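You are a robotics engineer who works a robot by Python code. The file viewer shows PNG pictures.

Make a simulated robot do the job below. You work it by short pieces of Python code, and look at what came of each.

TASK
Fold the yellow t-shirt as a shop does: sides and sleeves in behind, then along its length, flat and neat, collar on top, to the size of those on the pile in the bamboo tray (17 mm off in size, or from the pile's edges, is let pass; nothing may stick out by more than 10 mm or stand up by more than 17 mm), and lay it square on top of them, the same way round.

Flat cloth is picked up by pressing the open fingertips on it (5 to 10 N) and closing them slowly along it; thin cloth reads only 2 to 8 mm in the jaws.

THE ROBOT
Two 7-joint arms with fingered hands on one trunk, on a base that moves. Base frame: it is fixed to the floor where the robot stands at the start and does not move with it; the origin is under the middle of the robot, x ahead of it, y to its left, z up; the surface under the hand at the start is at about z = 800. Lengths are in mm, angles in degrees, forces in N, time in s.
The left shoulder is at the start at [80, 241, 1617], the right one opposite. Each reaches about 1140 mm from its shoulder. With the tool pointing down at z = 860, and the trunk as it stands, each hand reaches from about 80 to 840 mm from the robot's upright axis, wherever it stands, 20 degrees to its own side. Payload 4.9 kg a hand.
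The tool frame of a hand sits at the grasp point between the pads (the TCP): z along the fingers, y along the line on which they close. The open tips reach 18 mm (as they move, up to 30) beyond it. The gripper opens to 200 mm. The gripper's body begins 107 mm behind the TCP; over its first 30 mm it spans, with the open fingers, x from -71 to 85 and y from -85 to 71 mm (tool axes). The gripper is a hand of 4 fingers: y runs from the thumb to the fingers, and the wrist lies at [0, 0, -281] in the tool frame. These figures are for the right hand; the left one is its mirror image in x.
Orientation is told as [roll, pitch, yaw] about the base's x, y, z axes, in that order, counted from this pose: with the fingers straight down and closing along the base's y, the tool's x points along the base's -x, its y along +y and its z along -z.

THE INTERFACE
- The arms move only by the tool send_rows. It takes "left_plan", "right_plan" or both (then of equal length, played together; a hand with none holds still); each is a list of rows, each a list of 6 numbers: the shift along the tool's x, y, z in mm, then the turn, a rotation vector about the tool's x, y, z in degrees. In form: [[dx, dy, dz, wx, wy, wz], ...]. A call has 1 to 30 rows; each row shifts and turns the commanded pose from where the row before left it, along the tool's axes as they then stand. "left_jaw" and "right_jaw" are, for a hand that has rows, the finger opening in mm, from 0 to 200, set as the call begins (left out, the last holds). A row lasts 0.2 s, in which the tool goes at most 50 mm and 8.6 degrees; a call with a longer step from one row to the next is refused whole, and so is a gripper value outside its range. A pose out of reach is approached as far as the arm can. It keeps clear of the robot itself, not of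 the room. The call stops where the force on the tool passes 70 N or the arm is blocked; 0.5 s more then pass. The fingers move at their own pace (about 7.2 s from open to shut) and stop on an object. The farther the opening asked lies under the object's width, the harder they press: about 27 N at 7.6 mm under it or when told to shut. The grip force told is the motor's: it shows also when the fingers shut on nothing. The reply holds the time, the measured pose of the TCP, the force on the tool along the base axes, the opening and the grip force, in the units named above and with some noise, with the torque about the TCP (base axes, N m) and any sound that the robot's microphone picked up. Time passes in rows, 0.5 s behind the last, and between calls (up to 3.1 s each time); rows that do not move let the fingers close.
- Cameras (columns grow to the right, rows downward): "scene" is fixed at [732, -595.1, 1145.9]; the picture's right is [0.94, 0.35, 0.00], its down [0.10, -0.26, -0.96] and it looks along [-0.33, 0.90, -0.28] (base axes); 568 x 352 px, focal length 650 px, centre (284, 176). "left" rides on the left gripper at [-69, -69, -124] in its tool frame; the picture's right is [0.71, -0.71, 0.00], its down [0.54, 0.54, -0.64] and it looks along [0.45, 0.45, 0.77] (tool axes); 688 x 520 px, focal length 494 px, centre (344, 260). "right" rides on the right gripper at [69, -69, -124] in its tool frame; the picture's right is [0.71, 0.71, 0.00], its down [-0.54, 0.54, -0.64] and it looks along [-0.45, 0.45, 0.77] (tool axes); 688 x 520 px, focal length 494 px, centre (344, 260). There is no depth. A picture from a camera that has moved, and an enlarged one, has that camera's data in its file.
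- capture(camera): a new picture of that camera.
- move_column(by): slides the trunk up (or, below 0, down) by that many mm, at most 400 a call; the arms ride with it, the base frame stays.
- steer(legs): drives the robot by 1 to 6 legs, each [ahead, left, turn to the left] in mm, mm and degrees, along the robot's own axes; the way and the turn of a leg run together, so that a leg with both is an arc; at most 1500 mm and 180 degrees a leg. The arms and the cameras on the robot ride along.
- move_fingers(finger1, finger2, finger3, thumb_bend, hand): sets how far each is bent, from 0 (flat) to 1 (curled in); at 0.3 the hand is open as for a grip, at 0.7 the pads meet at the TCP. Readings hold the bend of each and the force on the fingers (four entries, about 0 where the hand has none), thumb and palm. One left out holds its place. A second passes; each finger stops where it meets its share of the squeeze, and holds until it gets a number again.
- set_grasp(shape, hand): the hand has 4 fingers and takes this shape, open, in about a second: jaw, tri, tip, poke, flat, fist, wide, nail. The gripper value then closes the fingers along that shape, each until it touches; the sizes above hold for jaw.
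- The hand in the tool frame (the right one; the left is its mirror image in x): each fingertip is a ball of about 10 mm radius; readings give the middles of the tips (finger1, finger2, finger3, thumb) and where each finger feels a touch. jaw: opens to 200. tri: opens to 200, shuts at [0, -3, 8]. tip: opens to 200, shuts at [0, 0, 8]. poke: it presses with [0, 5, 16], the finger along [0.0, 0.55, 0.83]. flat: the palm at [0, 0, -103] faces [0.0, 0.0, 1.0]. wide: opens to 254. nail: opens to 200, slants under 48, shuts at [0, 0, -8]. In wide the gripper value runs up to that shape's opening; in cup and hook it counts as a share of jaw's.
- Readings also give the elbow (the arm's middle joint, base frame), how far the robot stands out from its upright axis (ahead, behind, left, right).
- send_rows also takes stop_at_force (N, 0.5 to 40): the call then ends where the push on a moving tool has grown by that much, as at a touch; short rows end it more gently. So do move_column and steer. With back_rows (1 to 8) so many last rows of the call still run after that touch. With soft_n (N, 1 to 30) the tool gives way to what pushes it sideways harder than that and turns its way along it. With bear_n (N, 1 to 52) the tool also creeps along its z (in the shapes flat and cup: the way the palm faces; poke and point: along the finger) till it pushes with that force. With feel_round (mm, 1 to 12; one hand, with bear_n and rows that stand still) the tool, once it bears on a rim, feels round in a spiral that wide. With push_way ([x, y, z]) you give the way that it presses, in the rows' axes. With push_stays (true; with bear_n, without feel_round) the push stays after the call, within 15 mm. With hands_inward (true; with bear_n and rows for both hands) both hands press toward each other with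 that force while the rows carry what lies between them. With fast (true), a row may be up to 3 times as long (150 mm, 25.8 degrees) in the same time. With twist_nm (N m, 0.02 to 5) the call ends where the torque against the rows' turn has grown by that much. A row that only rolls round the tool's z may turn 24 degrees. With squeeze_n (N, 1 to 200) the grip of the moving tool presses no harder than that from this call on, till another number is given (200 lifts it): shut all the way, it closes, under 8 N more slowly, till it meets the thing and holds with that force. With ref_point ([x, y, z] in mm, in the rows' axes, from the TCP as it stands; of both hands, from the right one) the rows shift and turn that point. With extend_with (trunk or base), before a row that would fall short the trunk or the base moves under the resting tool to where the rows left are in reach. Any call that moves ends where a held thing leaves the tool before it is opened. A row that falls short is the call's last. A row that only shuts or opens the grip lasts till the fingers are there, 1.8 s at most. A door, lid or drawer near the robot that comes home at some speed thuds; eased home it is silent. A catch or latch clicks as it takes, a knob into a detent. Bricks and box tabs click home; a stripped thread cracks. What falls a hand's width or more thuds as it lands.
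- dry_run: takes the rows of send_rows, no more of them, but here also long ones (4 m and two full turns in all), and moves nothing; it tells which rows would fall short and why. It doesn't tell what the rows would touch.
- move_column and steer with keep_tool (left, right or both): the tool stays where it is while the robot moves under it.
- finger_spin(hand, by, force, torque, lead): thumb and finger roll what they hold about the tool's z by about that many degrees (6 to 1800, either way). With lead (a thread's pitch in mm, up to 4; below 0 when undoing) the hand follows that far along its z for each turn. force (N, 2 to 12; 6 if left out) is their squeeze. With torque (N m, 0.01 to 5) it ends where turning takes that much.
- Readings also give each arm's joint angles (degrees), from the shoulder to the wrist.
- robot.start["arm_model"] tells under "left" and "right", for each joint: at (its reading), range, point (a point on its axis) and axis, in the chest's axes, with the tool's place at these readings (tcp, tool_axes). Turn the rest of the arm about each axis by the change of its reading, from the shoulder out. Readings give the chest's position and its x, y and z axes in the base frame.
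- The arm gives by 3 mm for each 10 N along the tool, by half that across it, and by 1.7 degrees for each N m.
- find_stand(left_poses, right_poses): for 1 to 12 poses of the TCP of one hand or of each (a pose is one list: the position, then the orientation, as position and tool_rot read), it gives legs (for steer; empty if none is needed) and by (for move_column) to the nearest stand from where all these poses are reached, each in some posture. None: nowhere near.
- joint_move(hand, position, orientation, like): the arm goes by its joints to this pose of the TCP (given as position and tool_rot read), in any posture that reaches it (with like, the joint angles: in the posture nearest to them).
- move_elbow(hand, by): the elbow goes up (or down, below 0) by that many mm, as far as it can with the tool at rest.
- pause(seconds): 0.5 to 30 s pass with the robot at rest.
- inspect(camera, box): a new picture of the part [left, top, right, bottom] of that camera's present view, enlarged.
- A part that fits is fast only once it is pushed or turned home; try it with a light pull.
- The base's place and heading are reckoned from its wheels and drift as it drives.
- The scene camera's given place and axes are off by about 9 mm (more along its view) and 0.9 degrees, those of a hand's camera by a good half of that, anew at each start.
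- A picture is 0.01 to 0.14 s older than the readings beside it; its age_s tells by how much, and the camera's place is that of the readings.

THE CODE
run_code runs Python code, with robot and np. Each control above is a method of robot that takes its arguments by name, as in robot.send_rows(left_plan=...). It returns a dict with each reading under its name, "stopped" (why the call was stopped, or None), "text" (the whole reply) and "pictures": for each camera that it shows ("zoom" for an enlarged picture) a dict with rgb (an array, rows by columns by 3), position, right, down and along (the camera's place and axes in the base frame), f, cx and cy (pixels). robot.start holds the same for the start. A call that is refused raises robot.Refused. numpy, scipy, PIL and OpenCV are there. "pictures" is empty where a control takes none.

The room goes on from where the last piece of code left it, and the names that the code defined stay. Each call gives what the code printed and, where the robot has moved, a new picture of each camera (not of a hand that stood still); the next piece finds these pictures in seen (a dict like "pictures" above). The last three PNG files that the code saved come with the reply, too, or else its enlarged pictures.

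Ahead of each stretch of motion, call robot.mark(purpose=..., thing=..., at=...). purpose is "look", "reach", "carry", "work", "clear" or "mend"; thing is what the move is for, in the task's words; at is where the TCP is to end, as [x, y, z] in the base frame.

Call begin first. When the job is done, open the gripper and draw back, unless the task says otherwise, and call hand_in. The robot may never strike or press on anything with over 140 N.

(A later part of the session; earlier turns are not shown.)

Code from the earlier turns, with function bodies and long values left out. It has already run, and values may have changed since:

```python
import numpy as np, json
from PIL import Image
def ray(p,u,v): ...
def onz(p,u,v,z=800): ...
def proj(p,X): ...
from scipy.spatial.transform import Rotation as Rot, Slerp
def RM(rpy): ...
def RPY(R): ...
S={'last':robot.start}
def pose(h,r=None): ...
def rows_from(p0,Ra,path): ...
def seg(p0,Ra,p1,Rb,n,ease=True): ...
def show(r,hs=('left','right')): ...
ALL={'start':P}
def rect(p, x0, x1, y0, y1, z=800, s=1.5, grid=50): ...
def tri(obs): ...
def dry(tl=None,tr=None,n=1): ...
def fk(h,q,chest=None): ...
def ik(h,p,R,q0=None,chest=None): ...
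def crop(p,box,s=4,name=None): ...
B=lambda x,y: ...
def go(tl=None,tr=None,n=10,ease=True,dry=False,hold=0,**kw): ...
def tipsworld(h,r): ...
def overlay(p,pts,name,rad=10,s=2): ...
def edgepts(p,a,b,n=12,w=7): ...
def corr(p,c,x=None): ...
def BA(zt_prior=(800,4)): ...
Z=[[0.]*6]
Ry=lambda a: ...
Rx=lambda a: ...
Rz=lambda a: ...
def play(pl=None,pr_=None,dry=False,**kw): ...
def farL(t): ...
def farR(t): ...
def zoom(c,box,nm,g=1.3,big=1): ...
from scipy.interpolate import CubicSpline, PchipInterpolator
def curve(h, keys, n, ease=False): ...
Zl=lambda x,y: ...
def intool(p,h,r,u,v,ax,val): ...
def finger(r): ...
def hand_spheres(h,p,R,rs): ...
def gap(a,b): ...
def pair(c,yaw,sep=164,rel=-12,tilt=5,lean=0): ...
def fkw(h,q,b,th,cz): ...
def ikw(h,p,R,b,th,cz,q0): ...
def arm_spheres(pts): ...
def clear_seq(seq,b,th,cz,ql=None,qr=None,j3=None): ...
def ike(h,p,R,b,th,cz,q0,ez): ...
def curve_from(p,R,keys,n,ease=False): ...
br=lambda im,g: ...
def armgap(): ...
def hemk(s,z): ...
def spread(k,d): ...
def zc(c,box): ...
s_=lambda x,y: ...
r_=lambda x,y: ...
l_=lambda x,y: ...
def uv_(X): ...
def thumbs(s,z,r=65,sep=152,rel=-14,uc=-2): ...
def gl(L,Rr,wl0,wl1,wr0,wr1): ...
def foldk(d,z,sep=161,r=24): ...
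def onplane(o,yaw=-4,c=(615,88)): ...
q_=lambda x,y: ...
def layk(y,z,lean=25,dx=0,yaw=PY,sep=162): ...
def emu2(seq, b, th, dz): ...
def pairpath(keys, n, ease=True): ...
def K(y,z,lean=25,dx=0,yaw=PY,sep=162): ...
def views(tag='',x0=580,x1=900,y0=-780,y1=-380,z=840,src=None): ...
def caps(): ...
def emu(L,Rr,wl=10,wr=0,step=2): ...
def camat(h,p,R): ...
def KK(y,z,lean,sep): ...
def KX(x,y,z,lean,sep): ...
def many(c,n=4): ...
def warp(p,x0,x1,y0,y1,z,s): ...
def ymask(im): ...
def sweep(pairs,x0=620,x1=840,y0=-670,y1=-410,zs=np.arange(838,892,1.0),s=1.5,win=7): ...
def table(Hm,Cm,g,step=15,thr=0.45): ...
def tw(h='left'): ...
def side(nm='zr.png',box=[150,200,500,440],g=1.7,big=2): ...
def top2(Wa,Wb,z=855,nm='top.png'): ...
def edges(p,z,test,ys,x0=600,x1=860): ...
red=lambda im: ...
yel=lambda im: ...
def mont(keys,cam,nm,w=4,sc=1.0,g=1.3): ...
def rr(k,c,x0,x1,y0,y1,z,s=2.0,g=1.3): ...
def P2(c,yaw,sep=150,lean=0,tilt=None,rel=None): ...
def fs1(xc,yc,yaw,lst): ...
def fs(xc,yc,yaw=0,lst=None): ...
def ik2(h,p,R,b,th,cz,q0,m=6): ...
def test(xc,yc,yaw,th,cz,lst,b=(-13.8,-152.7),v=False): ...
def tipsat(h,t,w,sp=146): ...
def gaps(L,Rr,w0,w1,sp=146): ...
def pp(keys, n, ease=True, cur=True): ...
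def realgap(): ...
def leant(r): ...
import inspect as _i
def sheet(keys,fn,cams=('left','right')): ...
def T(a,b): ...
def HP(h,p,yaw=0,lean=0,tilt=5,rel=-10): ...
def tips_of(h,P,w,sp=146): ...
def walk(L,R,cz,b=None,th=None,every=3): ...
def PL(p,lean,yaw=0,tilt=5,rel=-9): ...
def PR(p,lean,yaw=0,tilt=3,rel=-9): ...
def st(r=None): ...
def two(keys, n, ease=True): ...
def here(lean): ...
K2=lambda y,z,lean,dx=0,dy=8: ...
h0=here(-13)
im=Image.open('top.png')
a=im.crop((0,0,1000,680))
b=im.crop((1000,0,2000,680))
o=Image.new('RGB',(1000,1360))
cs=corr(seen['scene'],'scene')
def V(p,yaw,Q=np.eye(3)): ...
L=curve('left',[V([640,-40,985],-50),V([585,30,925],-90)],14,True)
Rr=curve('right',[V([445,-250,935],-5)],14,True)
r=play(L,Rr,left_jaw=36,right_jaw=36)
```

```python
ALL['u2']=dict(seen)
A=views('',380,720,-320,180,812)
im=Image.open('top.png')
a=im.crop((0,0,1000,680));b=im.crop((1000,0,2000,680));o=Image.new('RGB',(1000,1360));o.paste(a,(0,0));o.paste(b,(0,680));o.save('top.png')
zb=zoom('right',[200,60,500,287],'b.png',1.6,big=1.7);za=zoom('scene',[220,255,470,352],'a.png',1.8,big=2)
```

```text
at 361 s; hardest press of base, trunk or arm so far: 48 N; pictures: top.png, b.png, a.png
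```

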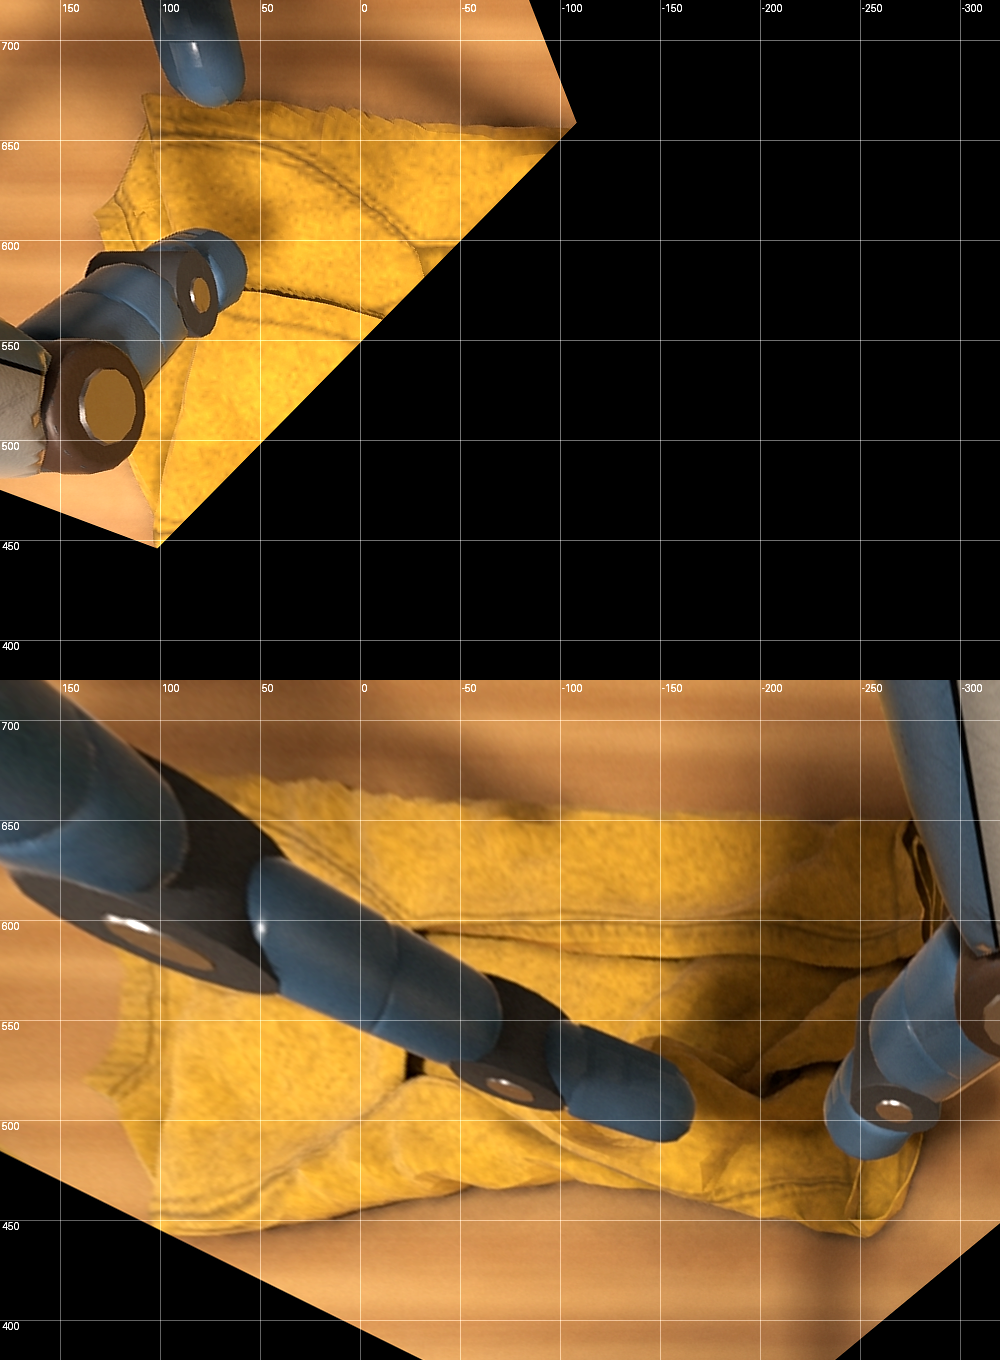

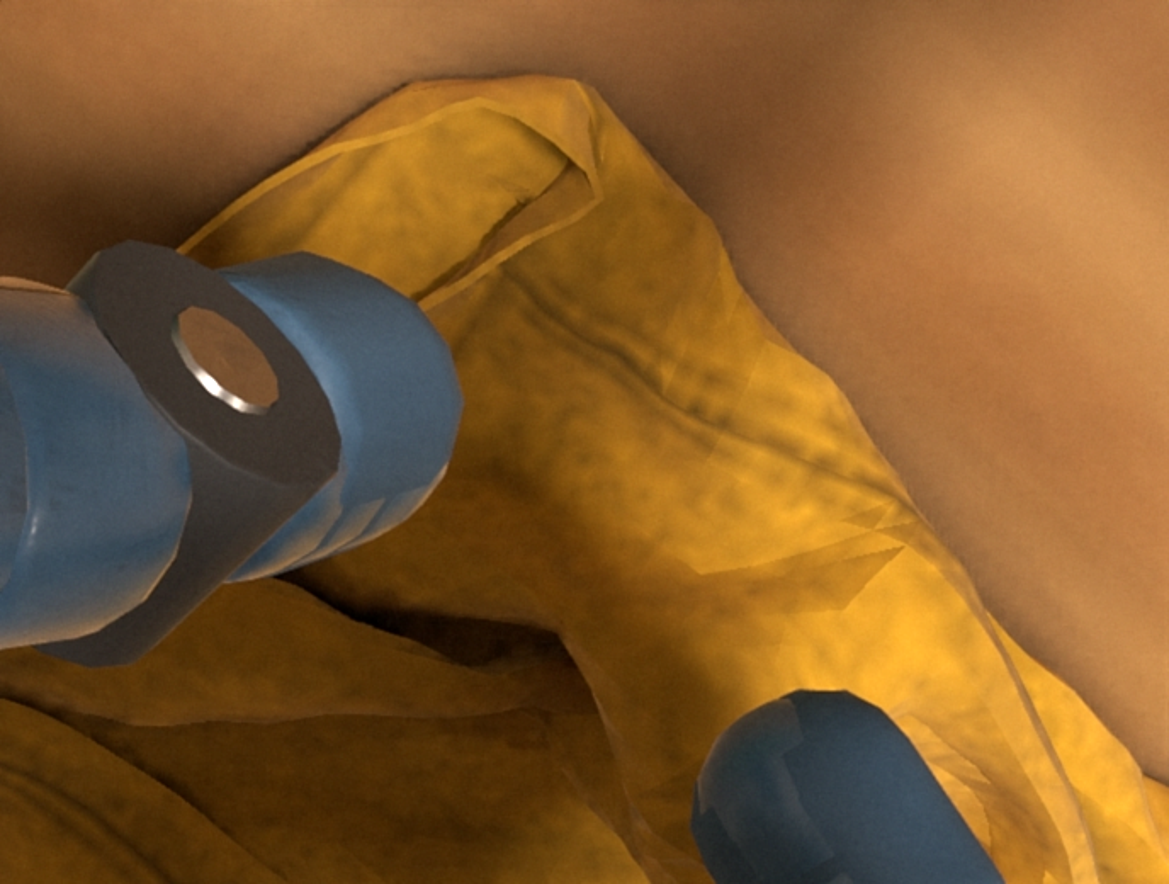

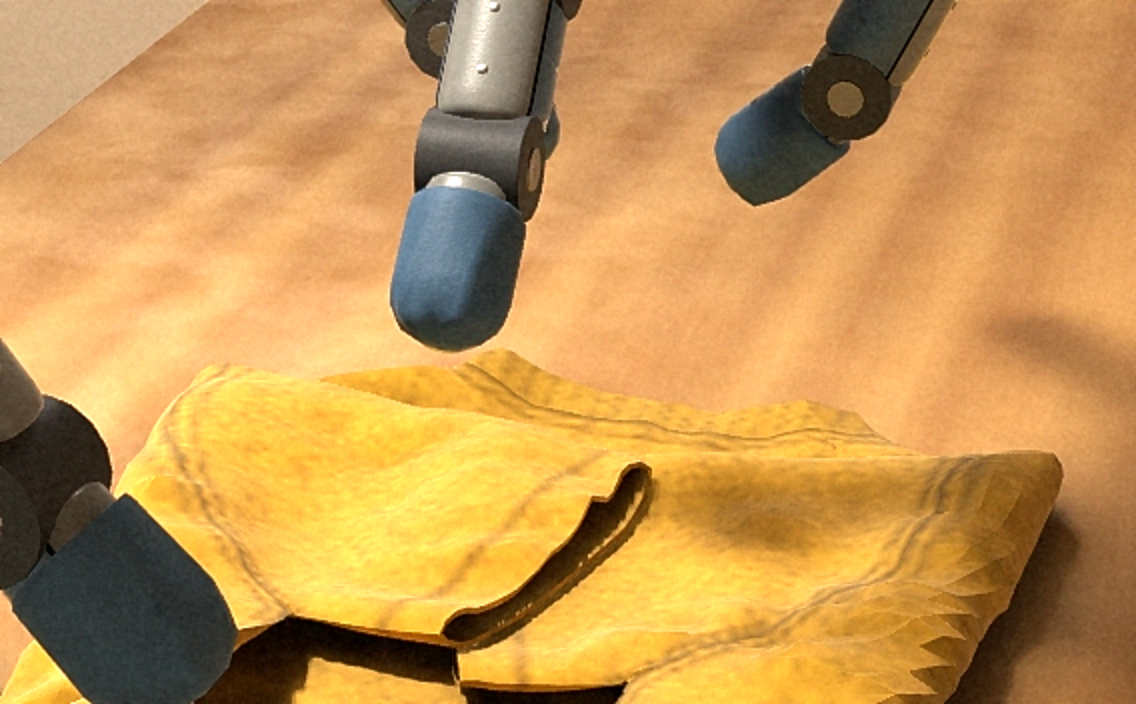

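```python
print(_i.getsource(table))
a1=corr(ALL['u1']['right'],'right');a2=corr(ALL['u2']['right'],'right');l1=corr(ALL['u1']['left'],'left');l2=corr(ALL['u2']['left'],'left')
res=sweep([(a1,a2)],x0=430,x1=670,y0=-290,y1=140,zs=np.arange(799,860,1.0),s=1.5,win=6)
Zm,Cm,(x0,x1,y0,y1,s)=res
import matplotlib
```

```text
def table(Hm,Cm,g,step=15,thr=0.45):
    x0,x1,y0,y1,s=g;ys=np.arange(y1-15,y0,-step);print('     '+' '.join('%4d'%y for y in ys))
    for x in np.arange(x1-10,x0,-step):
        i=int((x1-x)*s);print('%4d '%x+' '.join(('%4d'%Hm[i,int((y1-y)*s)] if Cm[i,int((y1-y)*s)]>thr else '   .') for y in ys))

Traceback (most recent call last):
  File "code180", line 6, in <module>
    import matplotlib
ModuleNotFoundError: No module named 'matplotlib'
at 361 s; hardest press of base, trunk or arm so far: 48 N; pictures: none, as the robot has not moved
```

```python
table(*res,step=15,thr=0.4)
zsn=corr(za,'scene');k=1/2*zsn['rgb'].shape[1]/568
print(zsn['rgb'].shape)
# cuff corners: scene zoom vs left camera (u1)
print('cuff low',tri([(zsn,445/2,640/2),(l1,349,248)]))
for z in (808,815,822):
    print(z,[onz(zsn,u/2,v/2,z)[:2].round().tolist() for u,v in [(445,635),(520,590),(590,500),(635,465),(650,480),(560,590)]],[onz(l2,u,v,z)[:2].round().tolist() for u,v in [(318,3),(355,70),(393,128)]])
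zb2=corr(zb,'right')
for z in (810,820,830,840):
    print(z,[onz(zb2,u/1.7,v/1.7,z)[:2].round().tolist() for u,v in [(495,262),(600,200),(485,100),(320,155),(580,80),(420,82),(900,505)]])
```

```text
125  110   95   80   65   50   35   20    5  -10  -25  -40  -55  -70  -85 -100 -115 -130 -145 -160 -175 -190 -205 -220 -235 -250 -265 -280
 660    .    .    .    .  805  808  818    .  815  802  802  799  805    .    .    .    .    .  803    .  803    .    .    .    .    .    .    .
 645    .    .    .    .    .    .  817  814  823  821  822  820  821    .  822    .  819    .  817  817  816    .    .    .    .    .    .    .
 630    .    .    .    .    .    .    .  813  816  839  822  818  818  819  818  821  821  817  815  816    .    .    .    .    .    .    .    .
 615    .    .    .    .    .    .    .    .    .  812  817  817  816  816  817  819  818  813  811    .    .    .    .    .    .    .    .    .
 600    .    .    .    .    .    .    .    .    .    .  814  817  818  818  818  819  819  817  818    .    .    .    .    .    .    .    .    .
 585    .    .    .    .    .    .    .    .    .    .    .    .  804  803  804  816  810  814  817    .    .    .    .    .    .    .    .    .
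 570    .  804  807    .    .    .    .    .    .    .    .    .    .  833  829  805  806  819    .    .    .    .    .    .    .  814  814    .
 555  806  804  816  801    .    .  817    .    .    .    .    .    .    .  848  844  806  834    .    .    .    .    .  819  822  819    .    .
 540  806  804  815    .  820  820  819  817  815    .    .    .    .    .    .    .  853  856    .    .    .    .    .  824  822    .    .    .
 525  810  806    .  816  815  814  813  813  812  812  816    .    .    .    .    .    .    .    .    .    .    .  828  821  823    .    .    .
 510  808  806  799  815  811  810  809  810    .    .    .  821  822    .    .    .    .    .    .    .    .  849  813  823  821    .    .    .
 495    .  810  815  814  813  811  810    .  855  816    .  821  821  822  820  813    .    .    .    .    .    .  826  806    .    .    .    .
 480    .    .    .  817  816  815  836  847    .  822  821  823  822  820  822  819    .  828  831    .  833  824  815  806  806    .    .    .
 465    .    .    .    .  815  823    .  822  821  807  817  815  821    .    .    .    .  827  831  831  831  822  819  812    .    .    .    .
 450    .    .    .    .  814  815  819  820  824    .    .    .    .    .    .    .    .    .    .    .    .    .  824    .    .    .    .    .
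 435    .    .    .    .    .    .    .    .    .    .    .    .    .    .    .    .    .    .    .    .    .    .    .    .    .    .    .    .
(352, 568, 3)
cuff low (array([556.2, -25.1, 811.7]), [1.2, 1.2])
808 [[552.0, -16.0], [563.0, 10.0], [567.0, 60.0], [573.0, 82.0], [578.0, 75.0], [572.0, 13.0]] [[562.0, -10.0], [570.0, 23.0], [577.0, 58.0]]
815 [[556.0, -27.0], [566.0, -2.0], [570.0, 46.0], [576.0, 68.0], [582.0, 61.0], [575.0, 1.0]] [[560.0, -11.0], [569.0, 21.0], [575.0, 55.0]]
822 [[560.0, -39.0], [570.0, -15.0], [574.0, 33.0], [579.0, 54.0], [585.0, 48.0], [578.0, -12.0]] [[559.0, -12.0], [567.0, 19.0], [573.0, 52.0]]
810 [[469.0, -247.0], [453.0, -242.0], [452.0, -262.0], [472.0, -274.0], [442.0, -254.0], [455.0, -270.0], [460.0, -176.0]]
820 [[465.0, -250.0], [449.0, -244.0], [449.0, -264.0], [468.0, -276.0], [439.0, -256.0], [452.0, -272.0], [457.0, -181.0]]
830 [[461.0, -252.0], [446.0, -247.0], [445.0, -266.0], [464.0, -277.0], [436.0, -259.0], [449.0, -273.0], [453.0, -187.0]]
840 [[457.0, -255.0], [443.0, -250.0], [442.0, -268.0], [460.0, -279.0], [434.0, -261.0], [445.0, -275.0], [450.0, -192.0]]
at 361 s; hardest press of base, trunk or arm so far: 48 N; pictures: none, as the robot has not moved
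```

```python
def G(p,yaw,lean=0,tilt=0): return (np.array(p,float),Rz(yaw)@Rx(-lean)@Ry(tilt)@RM([0,0,0]))
L=curve('left',[G([563,26,865],-101,4),G([560,25,826.5],-104,6)],9,True)
Rr=curve('right',[G([464,-240,868],-2,-11),G([468,-238,828.5],0,-14)],9,True)
gaps(L,Rr,(36,36),(36,36))
r=play(L,Rr)
if r:
    st();print(tw('left'),tw('right'))
    zoom('left',[170,60,510,316],'a.png',1.9,big=1.3);zoom('right',[170,60,510,316],'b.png',1.6,big=1.3)
```

```text
gap [119, 107, 94, 82, 76, 73, 72, 72, 73]
maxx 665 low [805, 803]
t 363.1 stopped None
left pos [560.5, 25.6, 826.8] rot [-5.9, 0.1, -104.0] F [-0.1, -0.7, 1.0] w 36.8 gf 0.1 ff [0.0, 0.0, 0.0, 0.0, 0.1, 0.1] 
   tips [[-144.1, 0.3, -11.0], [0.6, 27.3, 8.1], [146.3, 0.5, -13.3], [0.0, -28.3, 7.9]] q [27.6, 70.8, -105.9, 100.5, 72.9, -81.4, 62.7]
right pos [467.8, -238.2, 828.2] rot [13.8, 0.0, 0.2] F [-2.8, 1.8, 1.2] w 36.1 gf 0.0 ff [0.0, 0.0, 0.0, 0.1, 0.1, 0.0] 
   tips [[146.0, -0.4, -13.1], [-0.6, 27.7, 8.4], [-143.5, -0.5, -10.7], [-0.2, -28.0, 8.2]] q [64.8, 85.7, -126.6, 124.8, 69.7, -50.9, -25.6]
elbows [458.9, 404.0, 1204.0] [294.0, -625.0, 1304.0] chest [-2.6, 0.4, 1361.8] base [-8.4, 2.2, 0.3] []
[[ 527.  -114.6  837.5]
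 [ 586.2   19.8  815.9]
 [ 597.7  167.1  840.2]
 [ 532.4   32.6  821.9]] [[ 321.8 -242.2  840.8]
 [ 468.3 -209.3  826.6]
 [ 611.3 -240.7  838.5]
 [ 468.1 -263.4  813.6]]
at 363 s; hardest press of base, trunk or arm so far: 48 N; pictures: scene, right, left, a.png, b.png
```

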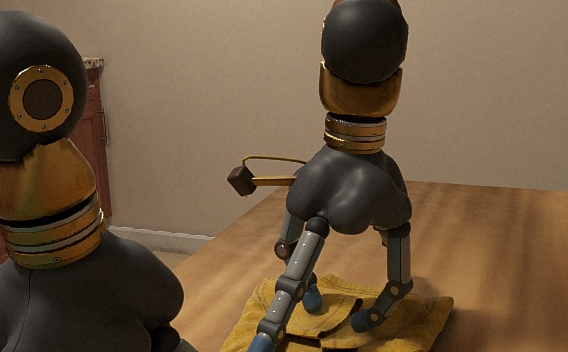

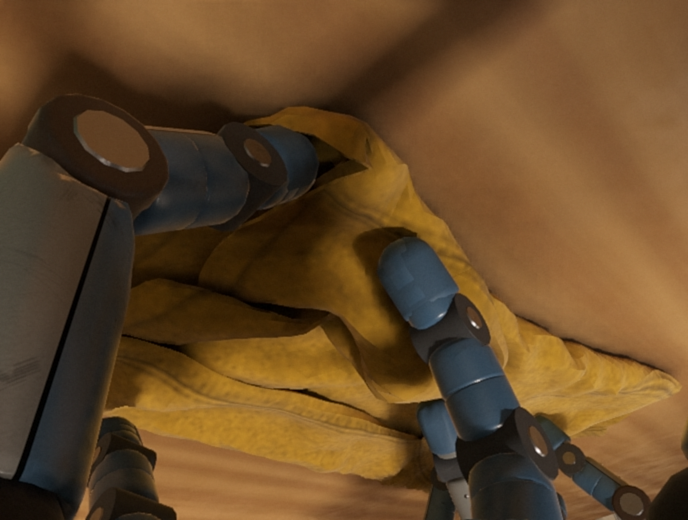

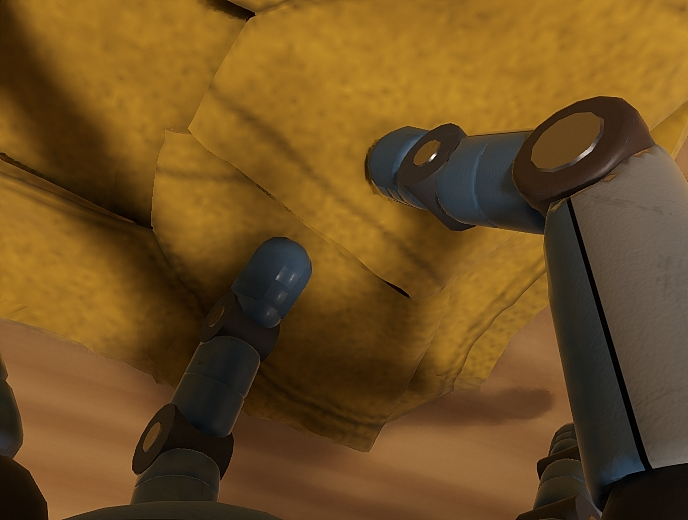

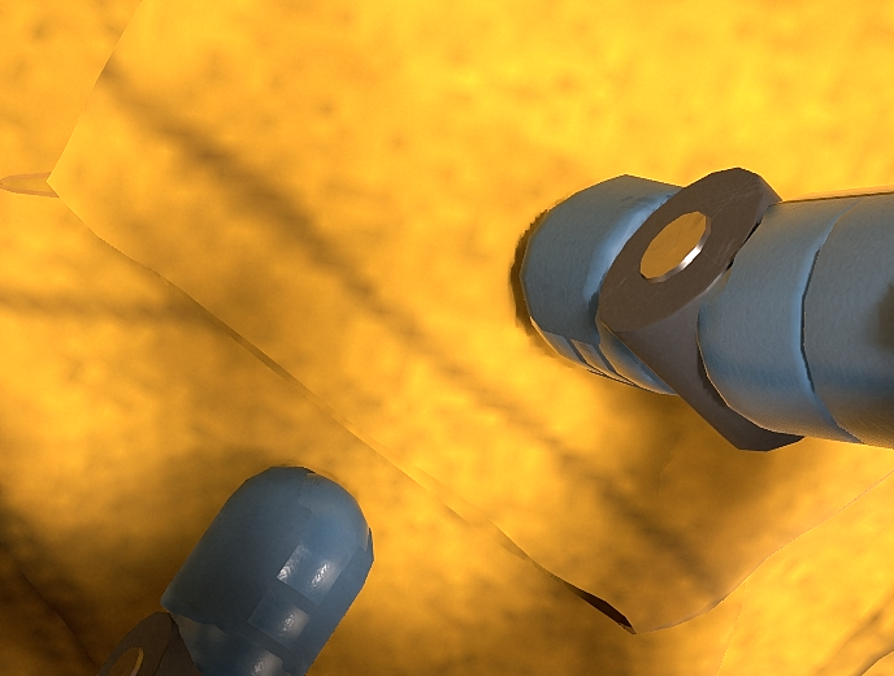

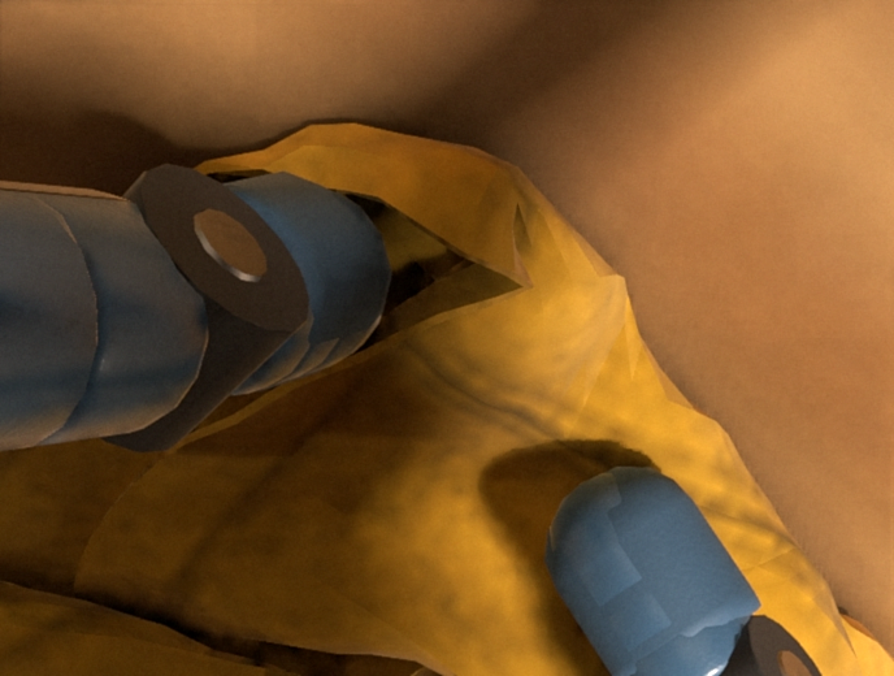

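```python
robot.mark(purpose='work',thing='pinch the near cuff and near hem seam of the yellow t-shirt',at=[560,25,823])
L=curve('left',[G([560,25,822.8],-104,6)],6);Rr=curve('right',[G([467,-235,825.5],0,-14)],6)
r=play(L+[L[-1]]*3,Rr+[Rr[-1]]*3,left_jaw=0,right_jaw=0,squeeze_n=20)
print(tw('left'),tw('right'))
zoom('left',[170,60,510,316],'a.png',1.5,big=1.3);zoom('right',[170,60,510,316],'b.png',1.6,big=1.3);zoom('scene',[220,255,470,352],'c.png',1.6,big=2)
```

```text
t 365.4 stopped None
left pos [560.2, 24.7, 825.1] rot [-6.2, -0.1, -103.9] F [0.2, -0.5, 6.3] w 0.0 gf 19.7 ff [0.0, 0.0, 0.0, 0.1, 0.1, 0.0] 
   tips [[-131.0, 0.7, -1.0], [0.6, 10.7, 10.2], [133.3, 0.2, -4.5], [0.0, -8.2, 9.7]] q [27.5, 70.6, -105.8, 100.0, 73.1, -81.3, 62.3]
right pos [467.0, -234.9, 825.2] rot [13.8, 0.0, 0.1] F [-3.0, 0.7, 0.2] w 0.0 gf 20.4 ff [0.0, 0.1, 0.0, 0.1, 0.0, 0.0] 
   tips [[134.6, 0.1, -3.9], [1.0, 3.7, 9.8], [-130.4, 0.2, -0.8], [-0.6, -7.8, 10.2]] q [64.5, 85.2, -126.8, 124.6, 69.1, -51.0, -25.1]
[[ 529.5 -102.7  826.2]
 [ 569.6   23.   813.8]
 [ 592.9  153.9  829.3]
 [ 551.3   26.9  816.3]] [[ 332.4 -236.   829. ]
 [ 466.  -229.   816.6]
 [ 597.4 -234.7  826. ]
 [ 467.6 -240.   813.4]]
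at 367 s; hardest press of base, trunk or arm so far: 48 N; pictures: scene, right, left, a.png, b.png, c.png
```

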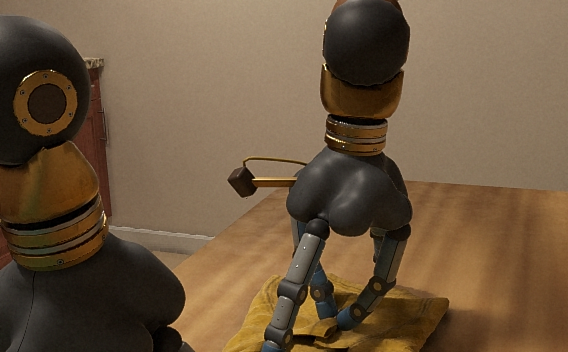

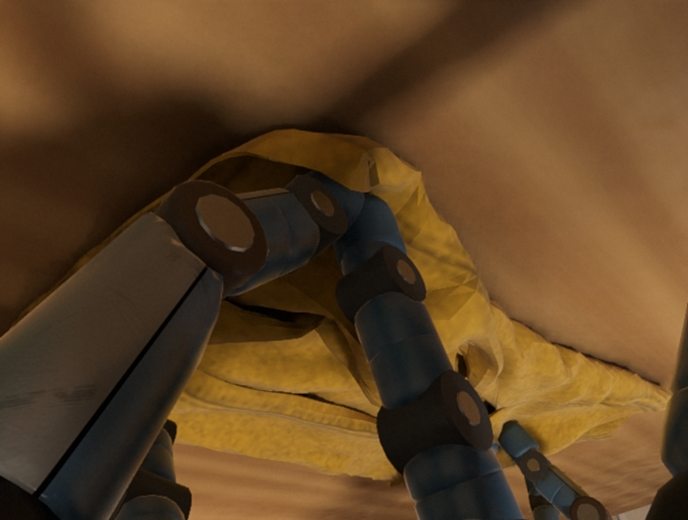

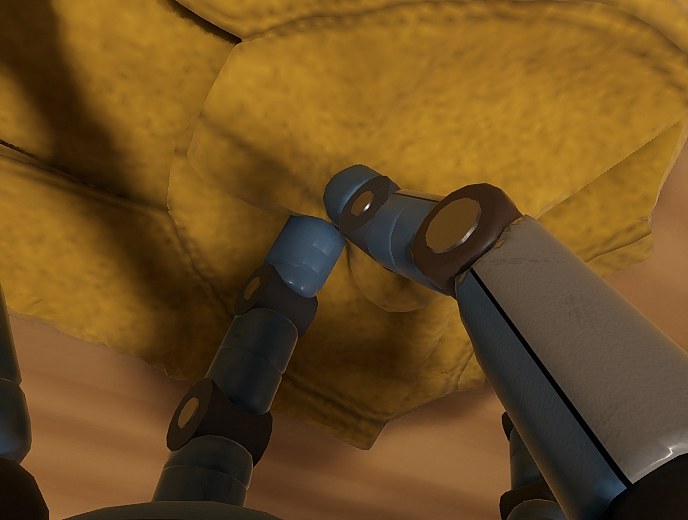

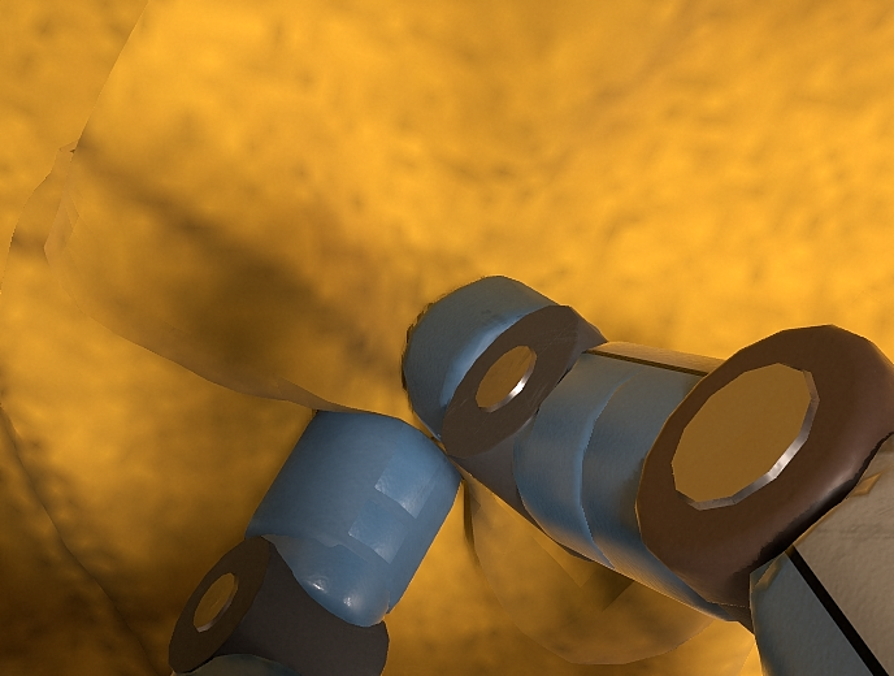

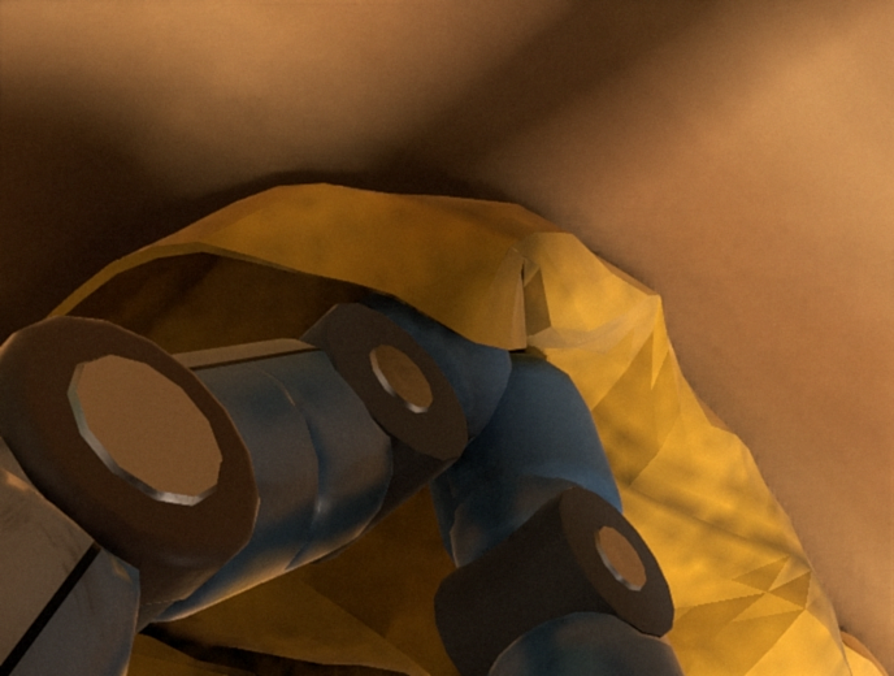

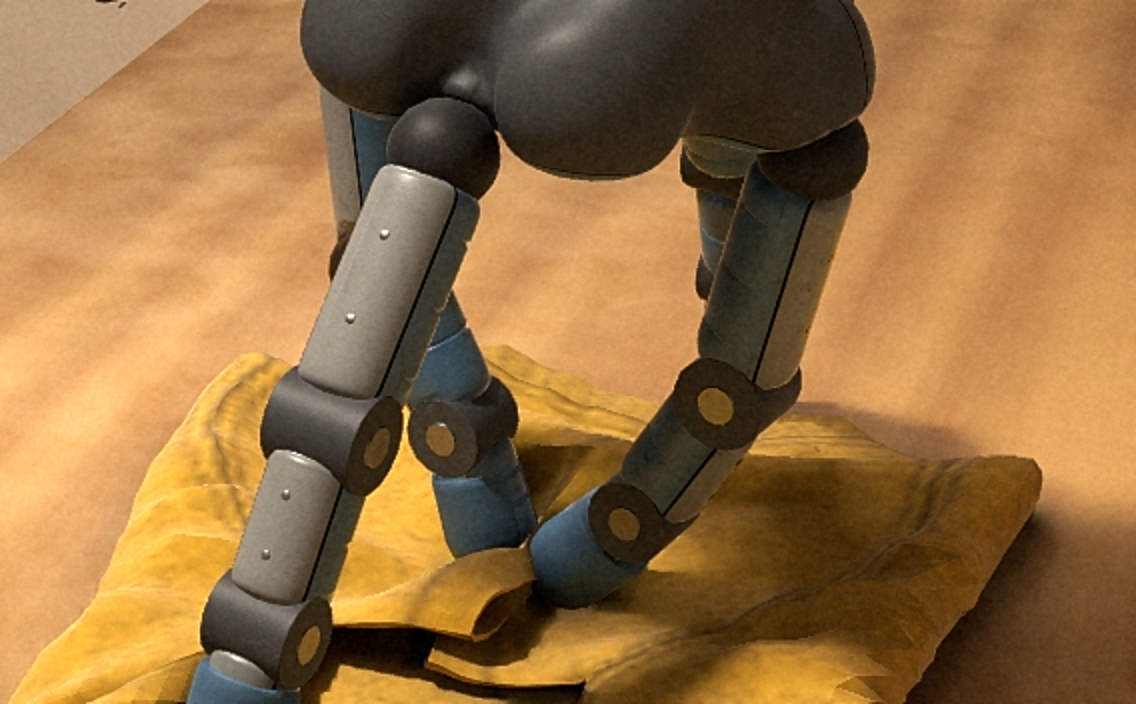

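```python
robot.mark(purpose='mend',thing='pleat at the near hem corner of the yellow t-shirt',at=[457,-224,826])
Rr=curve('right',[G([467,-238,850],8,-10),G([462,-232,872],50,-6),G([458,-225,858],88,-6),G([457,-224,828],90,-6)],19)
pl,Rl=pose('left')
print([round(gap(hand_spheres('left',pl,Rl,[132,10]*2),hand_spheres('right',*y,[146,33]*2))) for y in Rr])
walk(None,Rr,1362,every=6)
r=play(None,Rr,right_jaw=46)
if r:
    r=robot.send_rows(right_plan=Z*5,bear_n=5);show(r);st();print(tw('right'))
```

```text
[83, 85, 87, 90, 93, 98, 76, 54, 34, 17, 6, 11, 27, 44, 49, 48, 47, 46, 46]
0 r e0 elb[302, -620, 1306] q[64, 86, -127, 124, 71, -51, -27] 
6 r e0 elb[344, -596, 1360] q[57, 93, -126, 126, 76, -54, -48] 
12 r e0 elb[394, -550, 1394] q[49, 97, -129, 125, 79, -55, -92] 
18 r e0 elb[410, -535, 1371] q[46, 94, -133, 123, 76, -53, -101] 
Traceback (most recent call last):
  File "code184", line 7, in <module>
    r=play(None,Rr,right_jaw=46)
  File "code20", line 10, in play
    r=robot.send_rows(**kw);show(r);return r
Refused: row 6 steps farther than a row can; nothing moved
at 367 s; hardest press of base, trunk or arm so far: 48 N; pictures: scene
```

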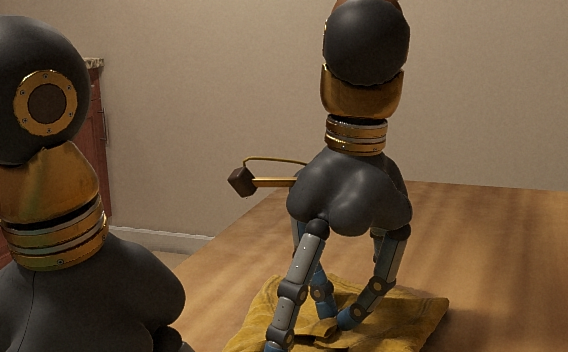

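```python
def kp(keys,n,ease=False):
    # keys: [x,y,z,yaw,lean,tilt] -> path (pchip)
    K_=np.array([list(k)+[0]*(6-len(k)) for k in keys],float);t=np.arange(len(K_))
    f=PchipInterpolator(t,K_) if len(K_)>2 else (lambda s:K_[0]+(K_[1]-K_[0])*s)
    out=[]
    for i in range(1,n+1):
        s=i/n
        if ease: s=0.5*s+0.5*(3*s*s-2*s**3)
        k=f(s*t[-1]);out.append(G(k[:3],k[3],k[4],k[5]))
    return out
def kh(h):
    p,R=pose(h);e=Rot.from_matrix(R@RM([0,0,0]).T).as_euler('ZXY',degrees=True);return [*p,e[0],-e[1],e[2]]
print(np.round(kh('left'),1),np.round(kh('right'),1))
Rr=kp([kh('right'),[465,-238,868,16,-10],[460,-234,888,45,-6],[457,-227,875,74,-6],[457,-224,828,90,-6]],18)
print([round(gap(hand_spheres('left',pl,Rl,[132,10]*2),hand_spheres('right',*y,[146,33]*2))) for y in Rr])
r=play(None,Rr,right_jaw=46)
if r:
    r=robot.send_rows(right_plan=Z*5,bear_n=5);show(r);st();print(tw('right'))
```

```text
[ 5.602e+02  2.470e+01  8.251e+02 -1.039e+02  6.200e+00 -1.000e-01] [ 4.670e+02 -2.349e+02  8.252e+02  1.000e-01 -1.380e+01  0.000e+00]
[85, 90, 96, 101, 102, 89, 74, 59, 43, 28, 16, 13, 19, 27, 34, 40, 44, 46]
t 373.4 stopped None
left pos [560.3, 24.7, 825.2] rot [-6.2, -0.2, -104.0] F [1.4, -0.6, 6.1] w 0.0 gf 19.7 ff [0.0, 0.1, 0.0, 0.1, 0.1, 0.1] 
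   tips [[-116.4, 0.6, 6.5], [0.6, 10.7, 10.2], [114.7, -0.8, 5.9], [0.0, -8.2, 9.7]] q [27.5, 70.7, -105.7, 100.2, 73.2, -81.4, 62.4]
right pos [456.5, -223.6, 828.6] rot [6.4, -0.3, 89.7] F [-0.8, 0.2, -0.6] w 46.4 gf 0.1 ff [0.0, 0.0, 0.1, 0.1, 0.0, 0.0] 
   tips [[144.5, 0.1, -12.0], [0.8, 33.2, 8.1], [-146.2, -0.6, -12.5], [0.6, -33.3, 7.8]] q [45.7, 95.1, -132.2, 123.5, 75.9, -53.3, -100.9]
t 375.1 stopped None
left pos [560.3, 24.7, 825.2] rot [-6.2, -0.2, -104.0] F [1.3, -0.5, 6.0] w 0.0 gf 20.0 ff [0.0, 0.0, 0.1, 0.0, 0.0, 0.0] 
   tips [[-116.4, 0.6, 6.5], [0.6, 10.7, 10.2], [114.7, -0.8, 5.9], [0.0, -8.2, 9.7]] q [27.5, 70.7, -105.7, 100.1, 73.2, -81.4, 62.4]
right pos [456.5, -224.1, 824.2] rot [6.3, -0.3, 89.7] F [-0.4, 0.3, 5.0] w 45.8 gf 0.1 ff [0.0, 0.0, 0.0, 0.0, 0.0, 0.1] 
   tips [[144.5, 0.1, -12.0], [0.8, 33.2, 8.1], [-146.2, -0.6, -12.5], [-0.9, -31.5, 7.9]] q [45.7, 94.7, -132.5, 123.2, 75.3, -53.2, -100.7]
elbows [459.0, 403.0, 1202.0] [409.0, -536.0, 1369.0] chest [-2.6, 1.1, 1360.6] base [-8.4, 2.2, 0.3] []
[[ 457.  -368.7  835.4]
 [ 422.6 -224.7  819.8]
 [ 459.2  -78.   837.3]
 [ 486.9 -223.3  812.9]]
at 375 s; hardest press of base, trunk or arm so far: 48 N; pictures: scene, right
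```

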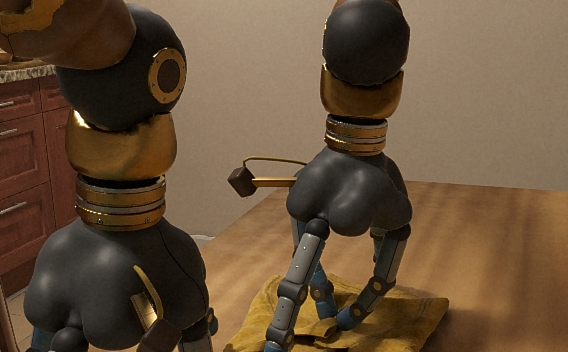

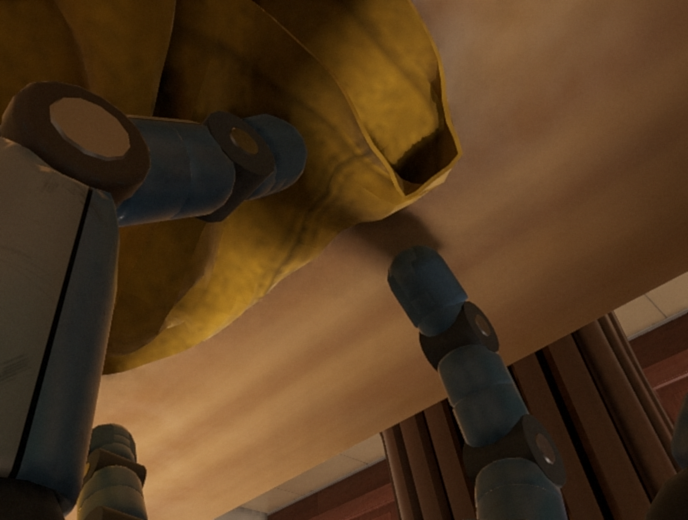

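```python
print(S['last']['t'],np.round(kh('left'),1).tolist(),np.round(kh('right'),1).tolist())
c=robot.capture(camera='right');print(c['text'][-600:])
C=caps()
br(Image.fromarray(C['right']['rgb']),1.7).save('r.png');br(Image.fromarray(C['left']['rgb']),1.2).save('l.png')
```

```text
375.1 [560.3, 24.7, 825.2, -104.0, 6.2, -0.2] [456.5, -224.1, 824.2, 89.7, -6.3, -0.3]
taken
at 379 s; hardest press of base, trunk or arm so far: 48 N; pictures: r.png, l.png
```

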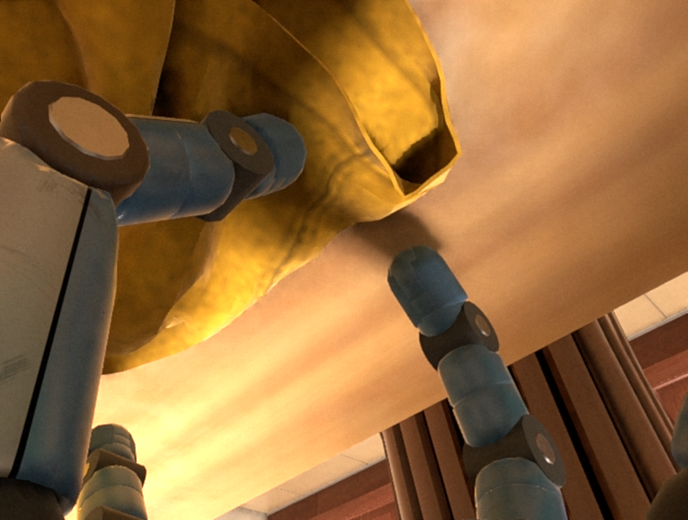

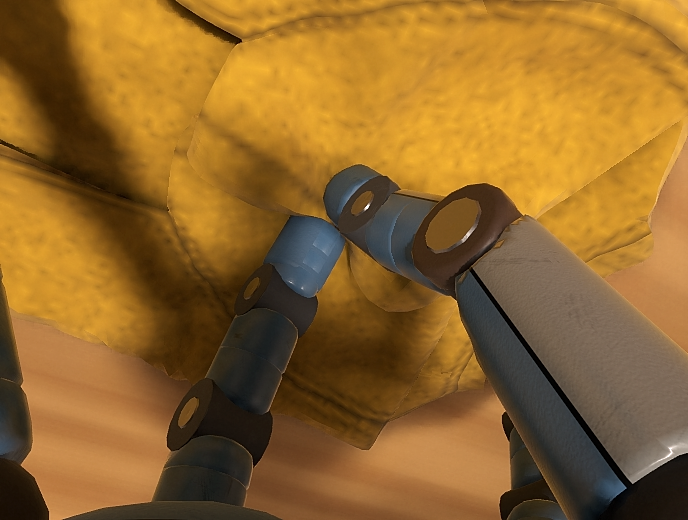

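```python
k=kh('right');robot.mark(purpose='mend',thing='pleat at the near hem corner of the yellow t-shirt',at=[405,-238,823])
Rr=kp([k,[k[0]-50,k[1]-14,k[2]-0.5,90,-6]],10)
r=play(None,Rr,bear_n=4);print(tw('right'))
br(Image.fromarray(robot.capture(camera='right')['pictures']['right']['rgb']),1.7).save('r.png')
```

```text
t 381.5 stopped None
left pos [560.1, 24.6, 825.2] rot [-6.2, -0.2, -104.0] F [1.6, -0.6, 5.8] w 0.0 gf 20.7 ff [0.0, 0.0, 0.0, 0.1, 0.0, 0.1] 
   tips [[-116.4, 0.6, 6.5], [0.6, 10.7, 10.2], [114.7, -0.8, 5.9], [0.0, -8.2, 9.7]] q [27.5, 70.6, -105.7, 100.1, 73.2, -81.4, 62.4]
right pos [405.9, -238.0, 823.9] rot [5.6, -0.1, 90.3] F [-2.1, 2.5, 2.7] w 45.8 gf 0.1 ff [0.0, 0.0, 0.0, 0.0, 0.0, 0.0] 
   tips [[144.5, 0.1, -12.0], [0.8, 33.2, 8.1], [-146.2, -0.6, -12.5], [-0.9, -31.5, 7.9]] q [49.3, 94.4, -135.3, 130.2, 67.0, -54.0, -95.0]
[[ 407.7 -382.5  835.6]
 [ 372.1 -239.   819.1]
 [ 407.   -91.8  836.5]
 [ 436.5 -236.9  813. ]]
at 382 s; hardest press of base, trunk or arm so far: 48 N; pictures: scene, right, r.png
```

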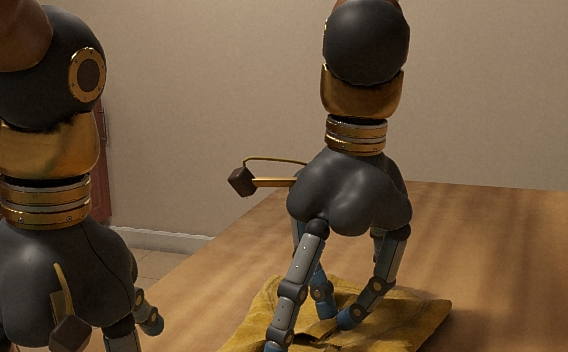

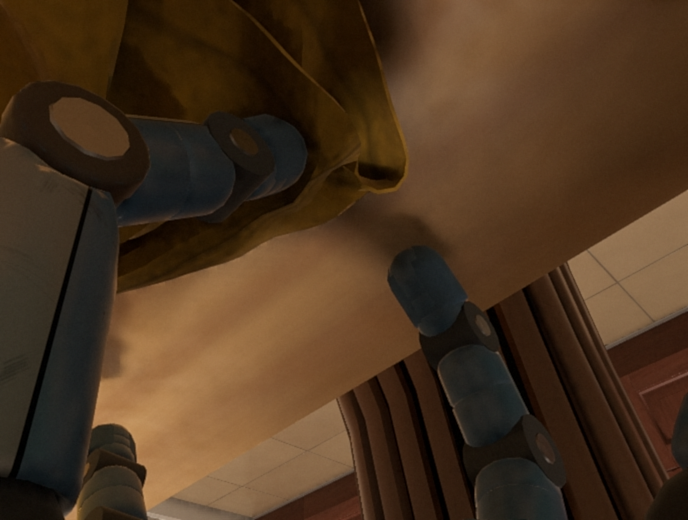

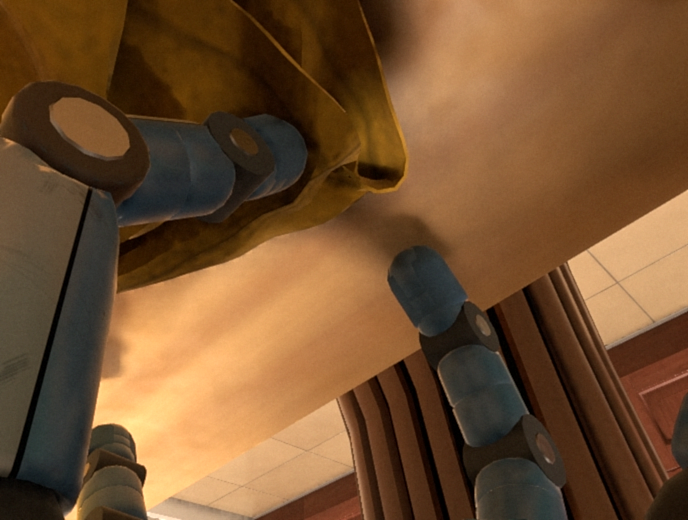

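```python
robot.mark(purpose='mend',thing='hold the far side of the yellow t-shirt at the hem',at=[585,-235,824])
L=kp([kh('left'),[563,18,880,-98,4],[590,-90,925,-72,0],[600,-225,915,-45,0]],16,True)
pq,Rq=pose('right')
print([round(gap(hand_spheres('left',*x,[146,24]*2),hand_spheres('right',pq,Rq,[146,33]*2))) for x in L]);walk(L,[(pq,Rq)]*len(L),1361,every=5)
r=play(L,None,left_jaw=26)
if r:
    st();realgap()
    br(Image.fromarray(robot.capture(camera='left')['pictures']['left']['rgb']),1.5).save('l.png')
```

```text
[94, 94, 97, 99, 101, 99, 98, 101, 86, 74, 70, 56, 49, 48, 43, 35]
0 l e0 elb[460, 401, 1205] q[27, 71, -105, 100, 74, -82, 62] r e0 elb[389, -557, 1366] q[49, 94, -136, 129, 68, -54, -96] 199
5 l e0 elb[465, 408, 1226] q[28, 73, -102, 104, 75, -84, 71] r e0 elb[389, -557, 1366] q[49, 94, -136, 129, 68, -54, -96] 165
10 l e0 elb[498, 290, 1233] q[11, 73, -93, 93, 73, -88, 105] r e0 elb[389, -557, 1366] q[49, 94, -136, 129, 68, -54, -96] 79
15 l e0 elb[494, 175, 1229] q[-4, 72, -89, 77, 73, -87, 126] r e0 elb[389, -557, 1366] q[49, 94, -136, 129, 68, -54, -96] 81
t 386.1 stopped None
left pos [599.4, -225.4, 912.1] rot [0.3, 0.2, -45.0] F [0.3, 0.4, 0.2] w 27.7 gf 0.1 ff [0.0, 0.0, 0.0, 0.0, 0.0, 0.0] 
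   tips [[-146.6, 0.9, -12.4], [-0.3, 23.7, 7.4], [145.9, 0.0, -13.3], [-0.1, -23.2, 7.9]] q [-3.6, 71.8, -88.2, 77.9, 71.5, -88.1, 126.3]
right pos [406.1, -238.3, 823.9] rot [5.6, -0.1, 90.3] F [-3.1, 2.4, 4.9] w 46.0 gf 0.1 ff [0.1, 0.0, 0.1, 0.0, 0.0, 0.1] 
   tips [[144.5, 0.1, -12.0], [0.8, 33.2, 8.1], [-146.2, -0.6, -12.5], [0.6, -33.0, 8.1]] q [49.1, 94.3, -135.3, 130.2, 66.9, -54.1, -94.8]
elbows [493.0, 177.0, 1224.0] [389.0, -557.0, 1366.0] chest [-2.3, -1.1, 1361.9] base [-8.4, 2.2, 0.3] []
Larm 115 Rarm 87 hands 34 fk err [6, 6]
at 386 s; hardest press of base, trunk or arm so far: 48 N; pictures: scene, left, l.png
```

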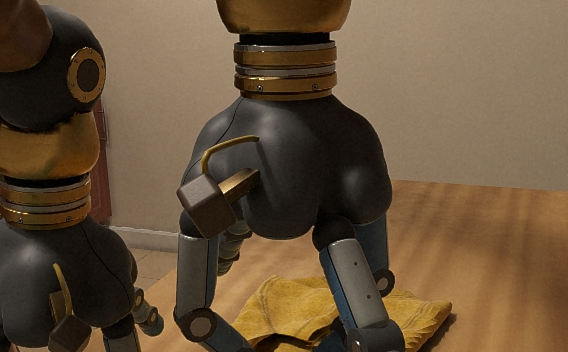

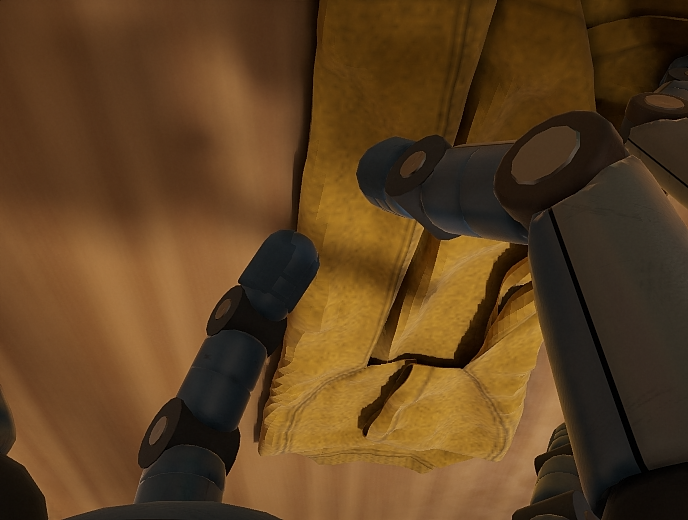

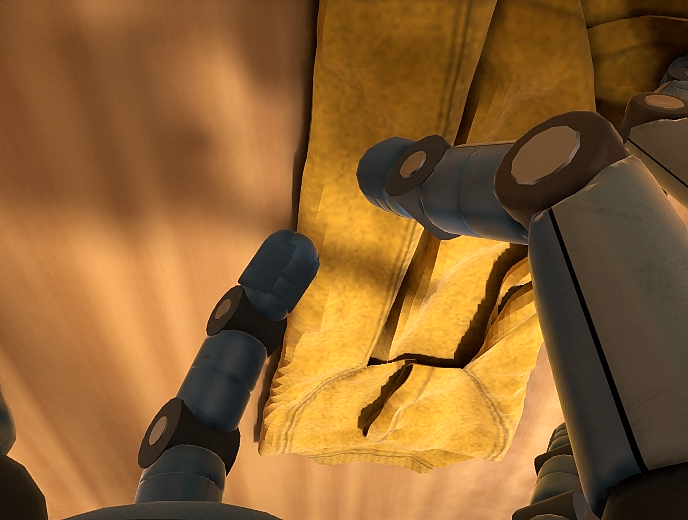

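```python
ALL['u3']=dict(seen)
def top1(p,cam,x0=380,x1=720,y0=-320,y1=180,z=812,g=1.5,fn='top.png',s=2.4):
    q=corr(p,cam);br(rect(q,x0,x1,y0,y1,z=z,s=s),g).save(fn);return q
l3=top1(seen['left'],'left')
```

```text
at 386 s; hardest press of base, trunk or arm so far: 48 N; pictures: top.png
```

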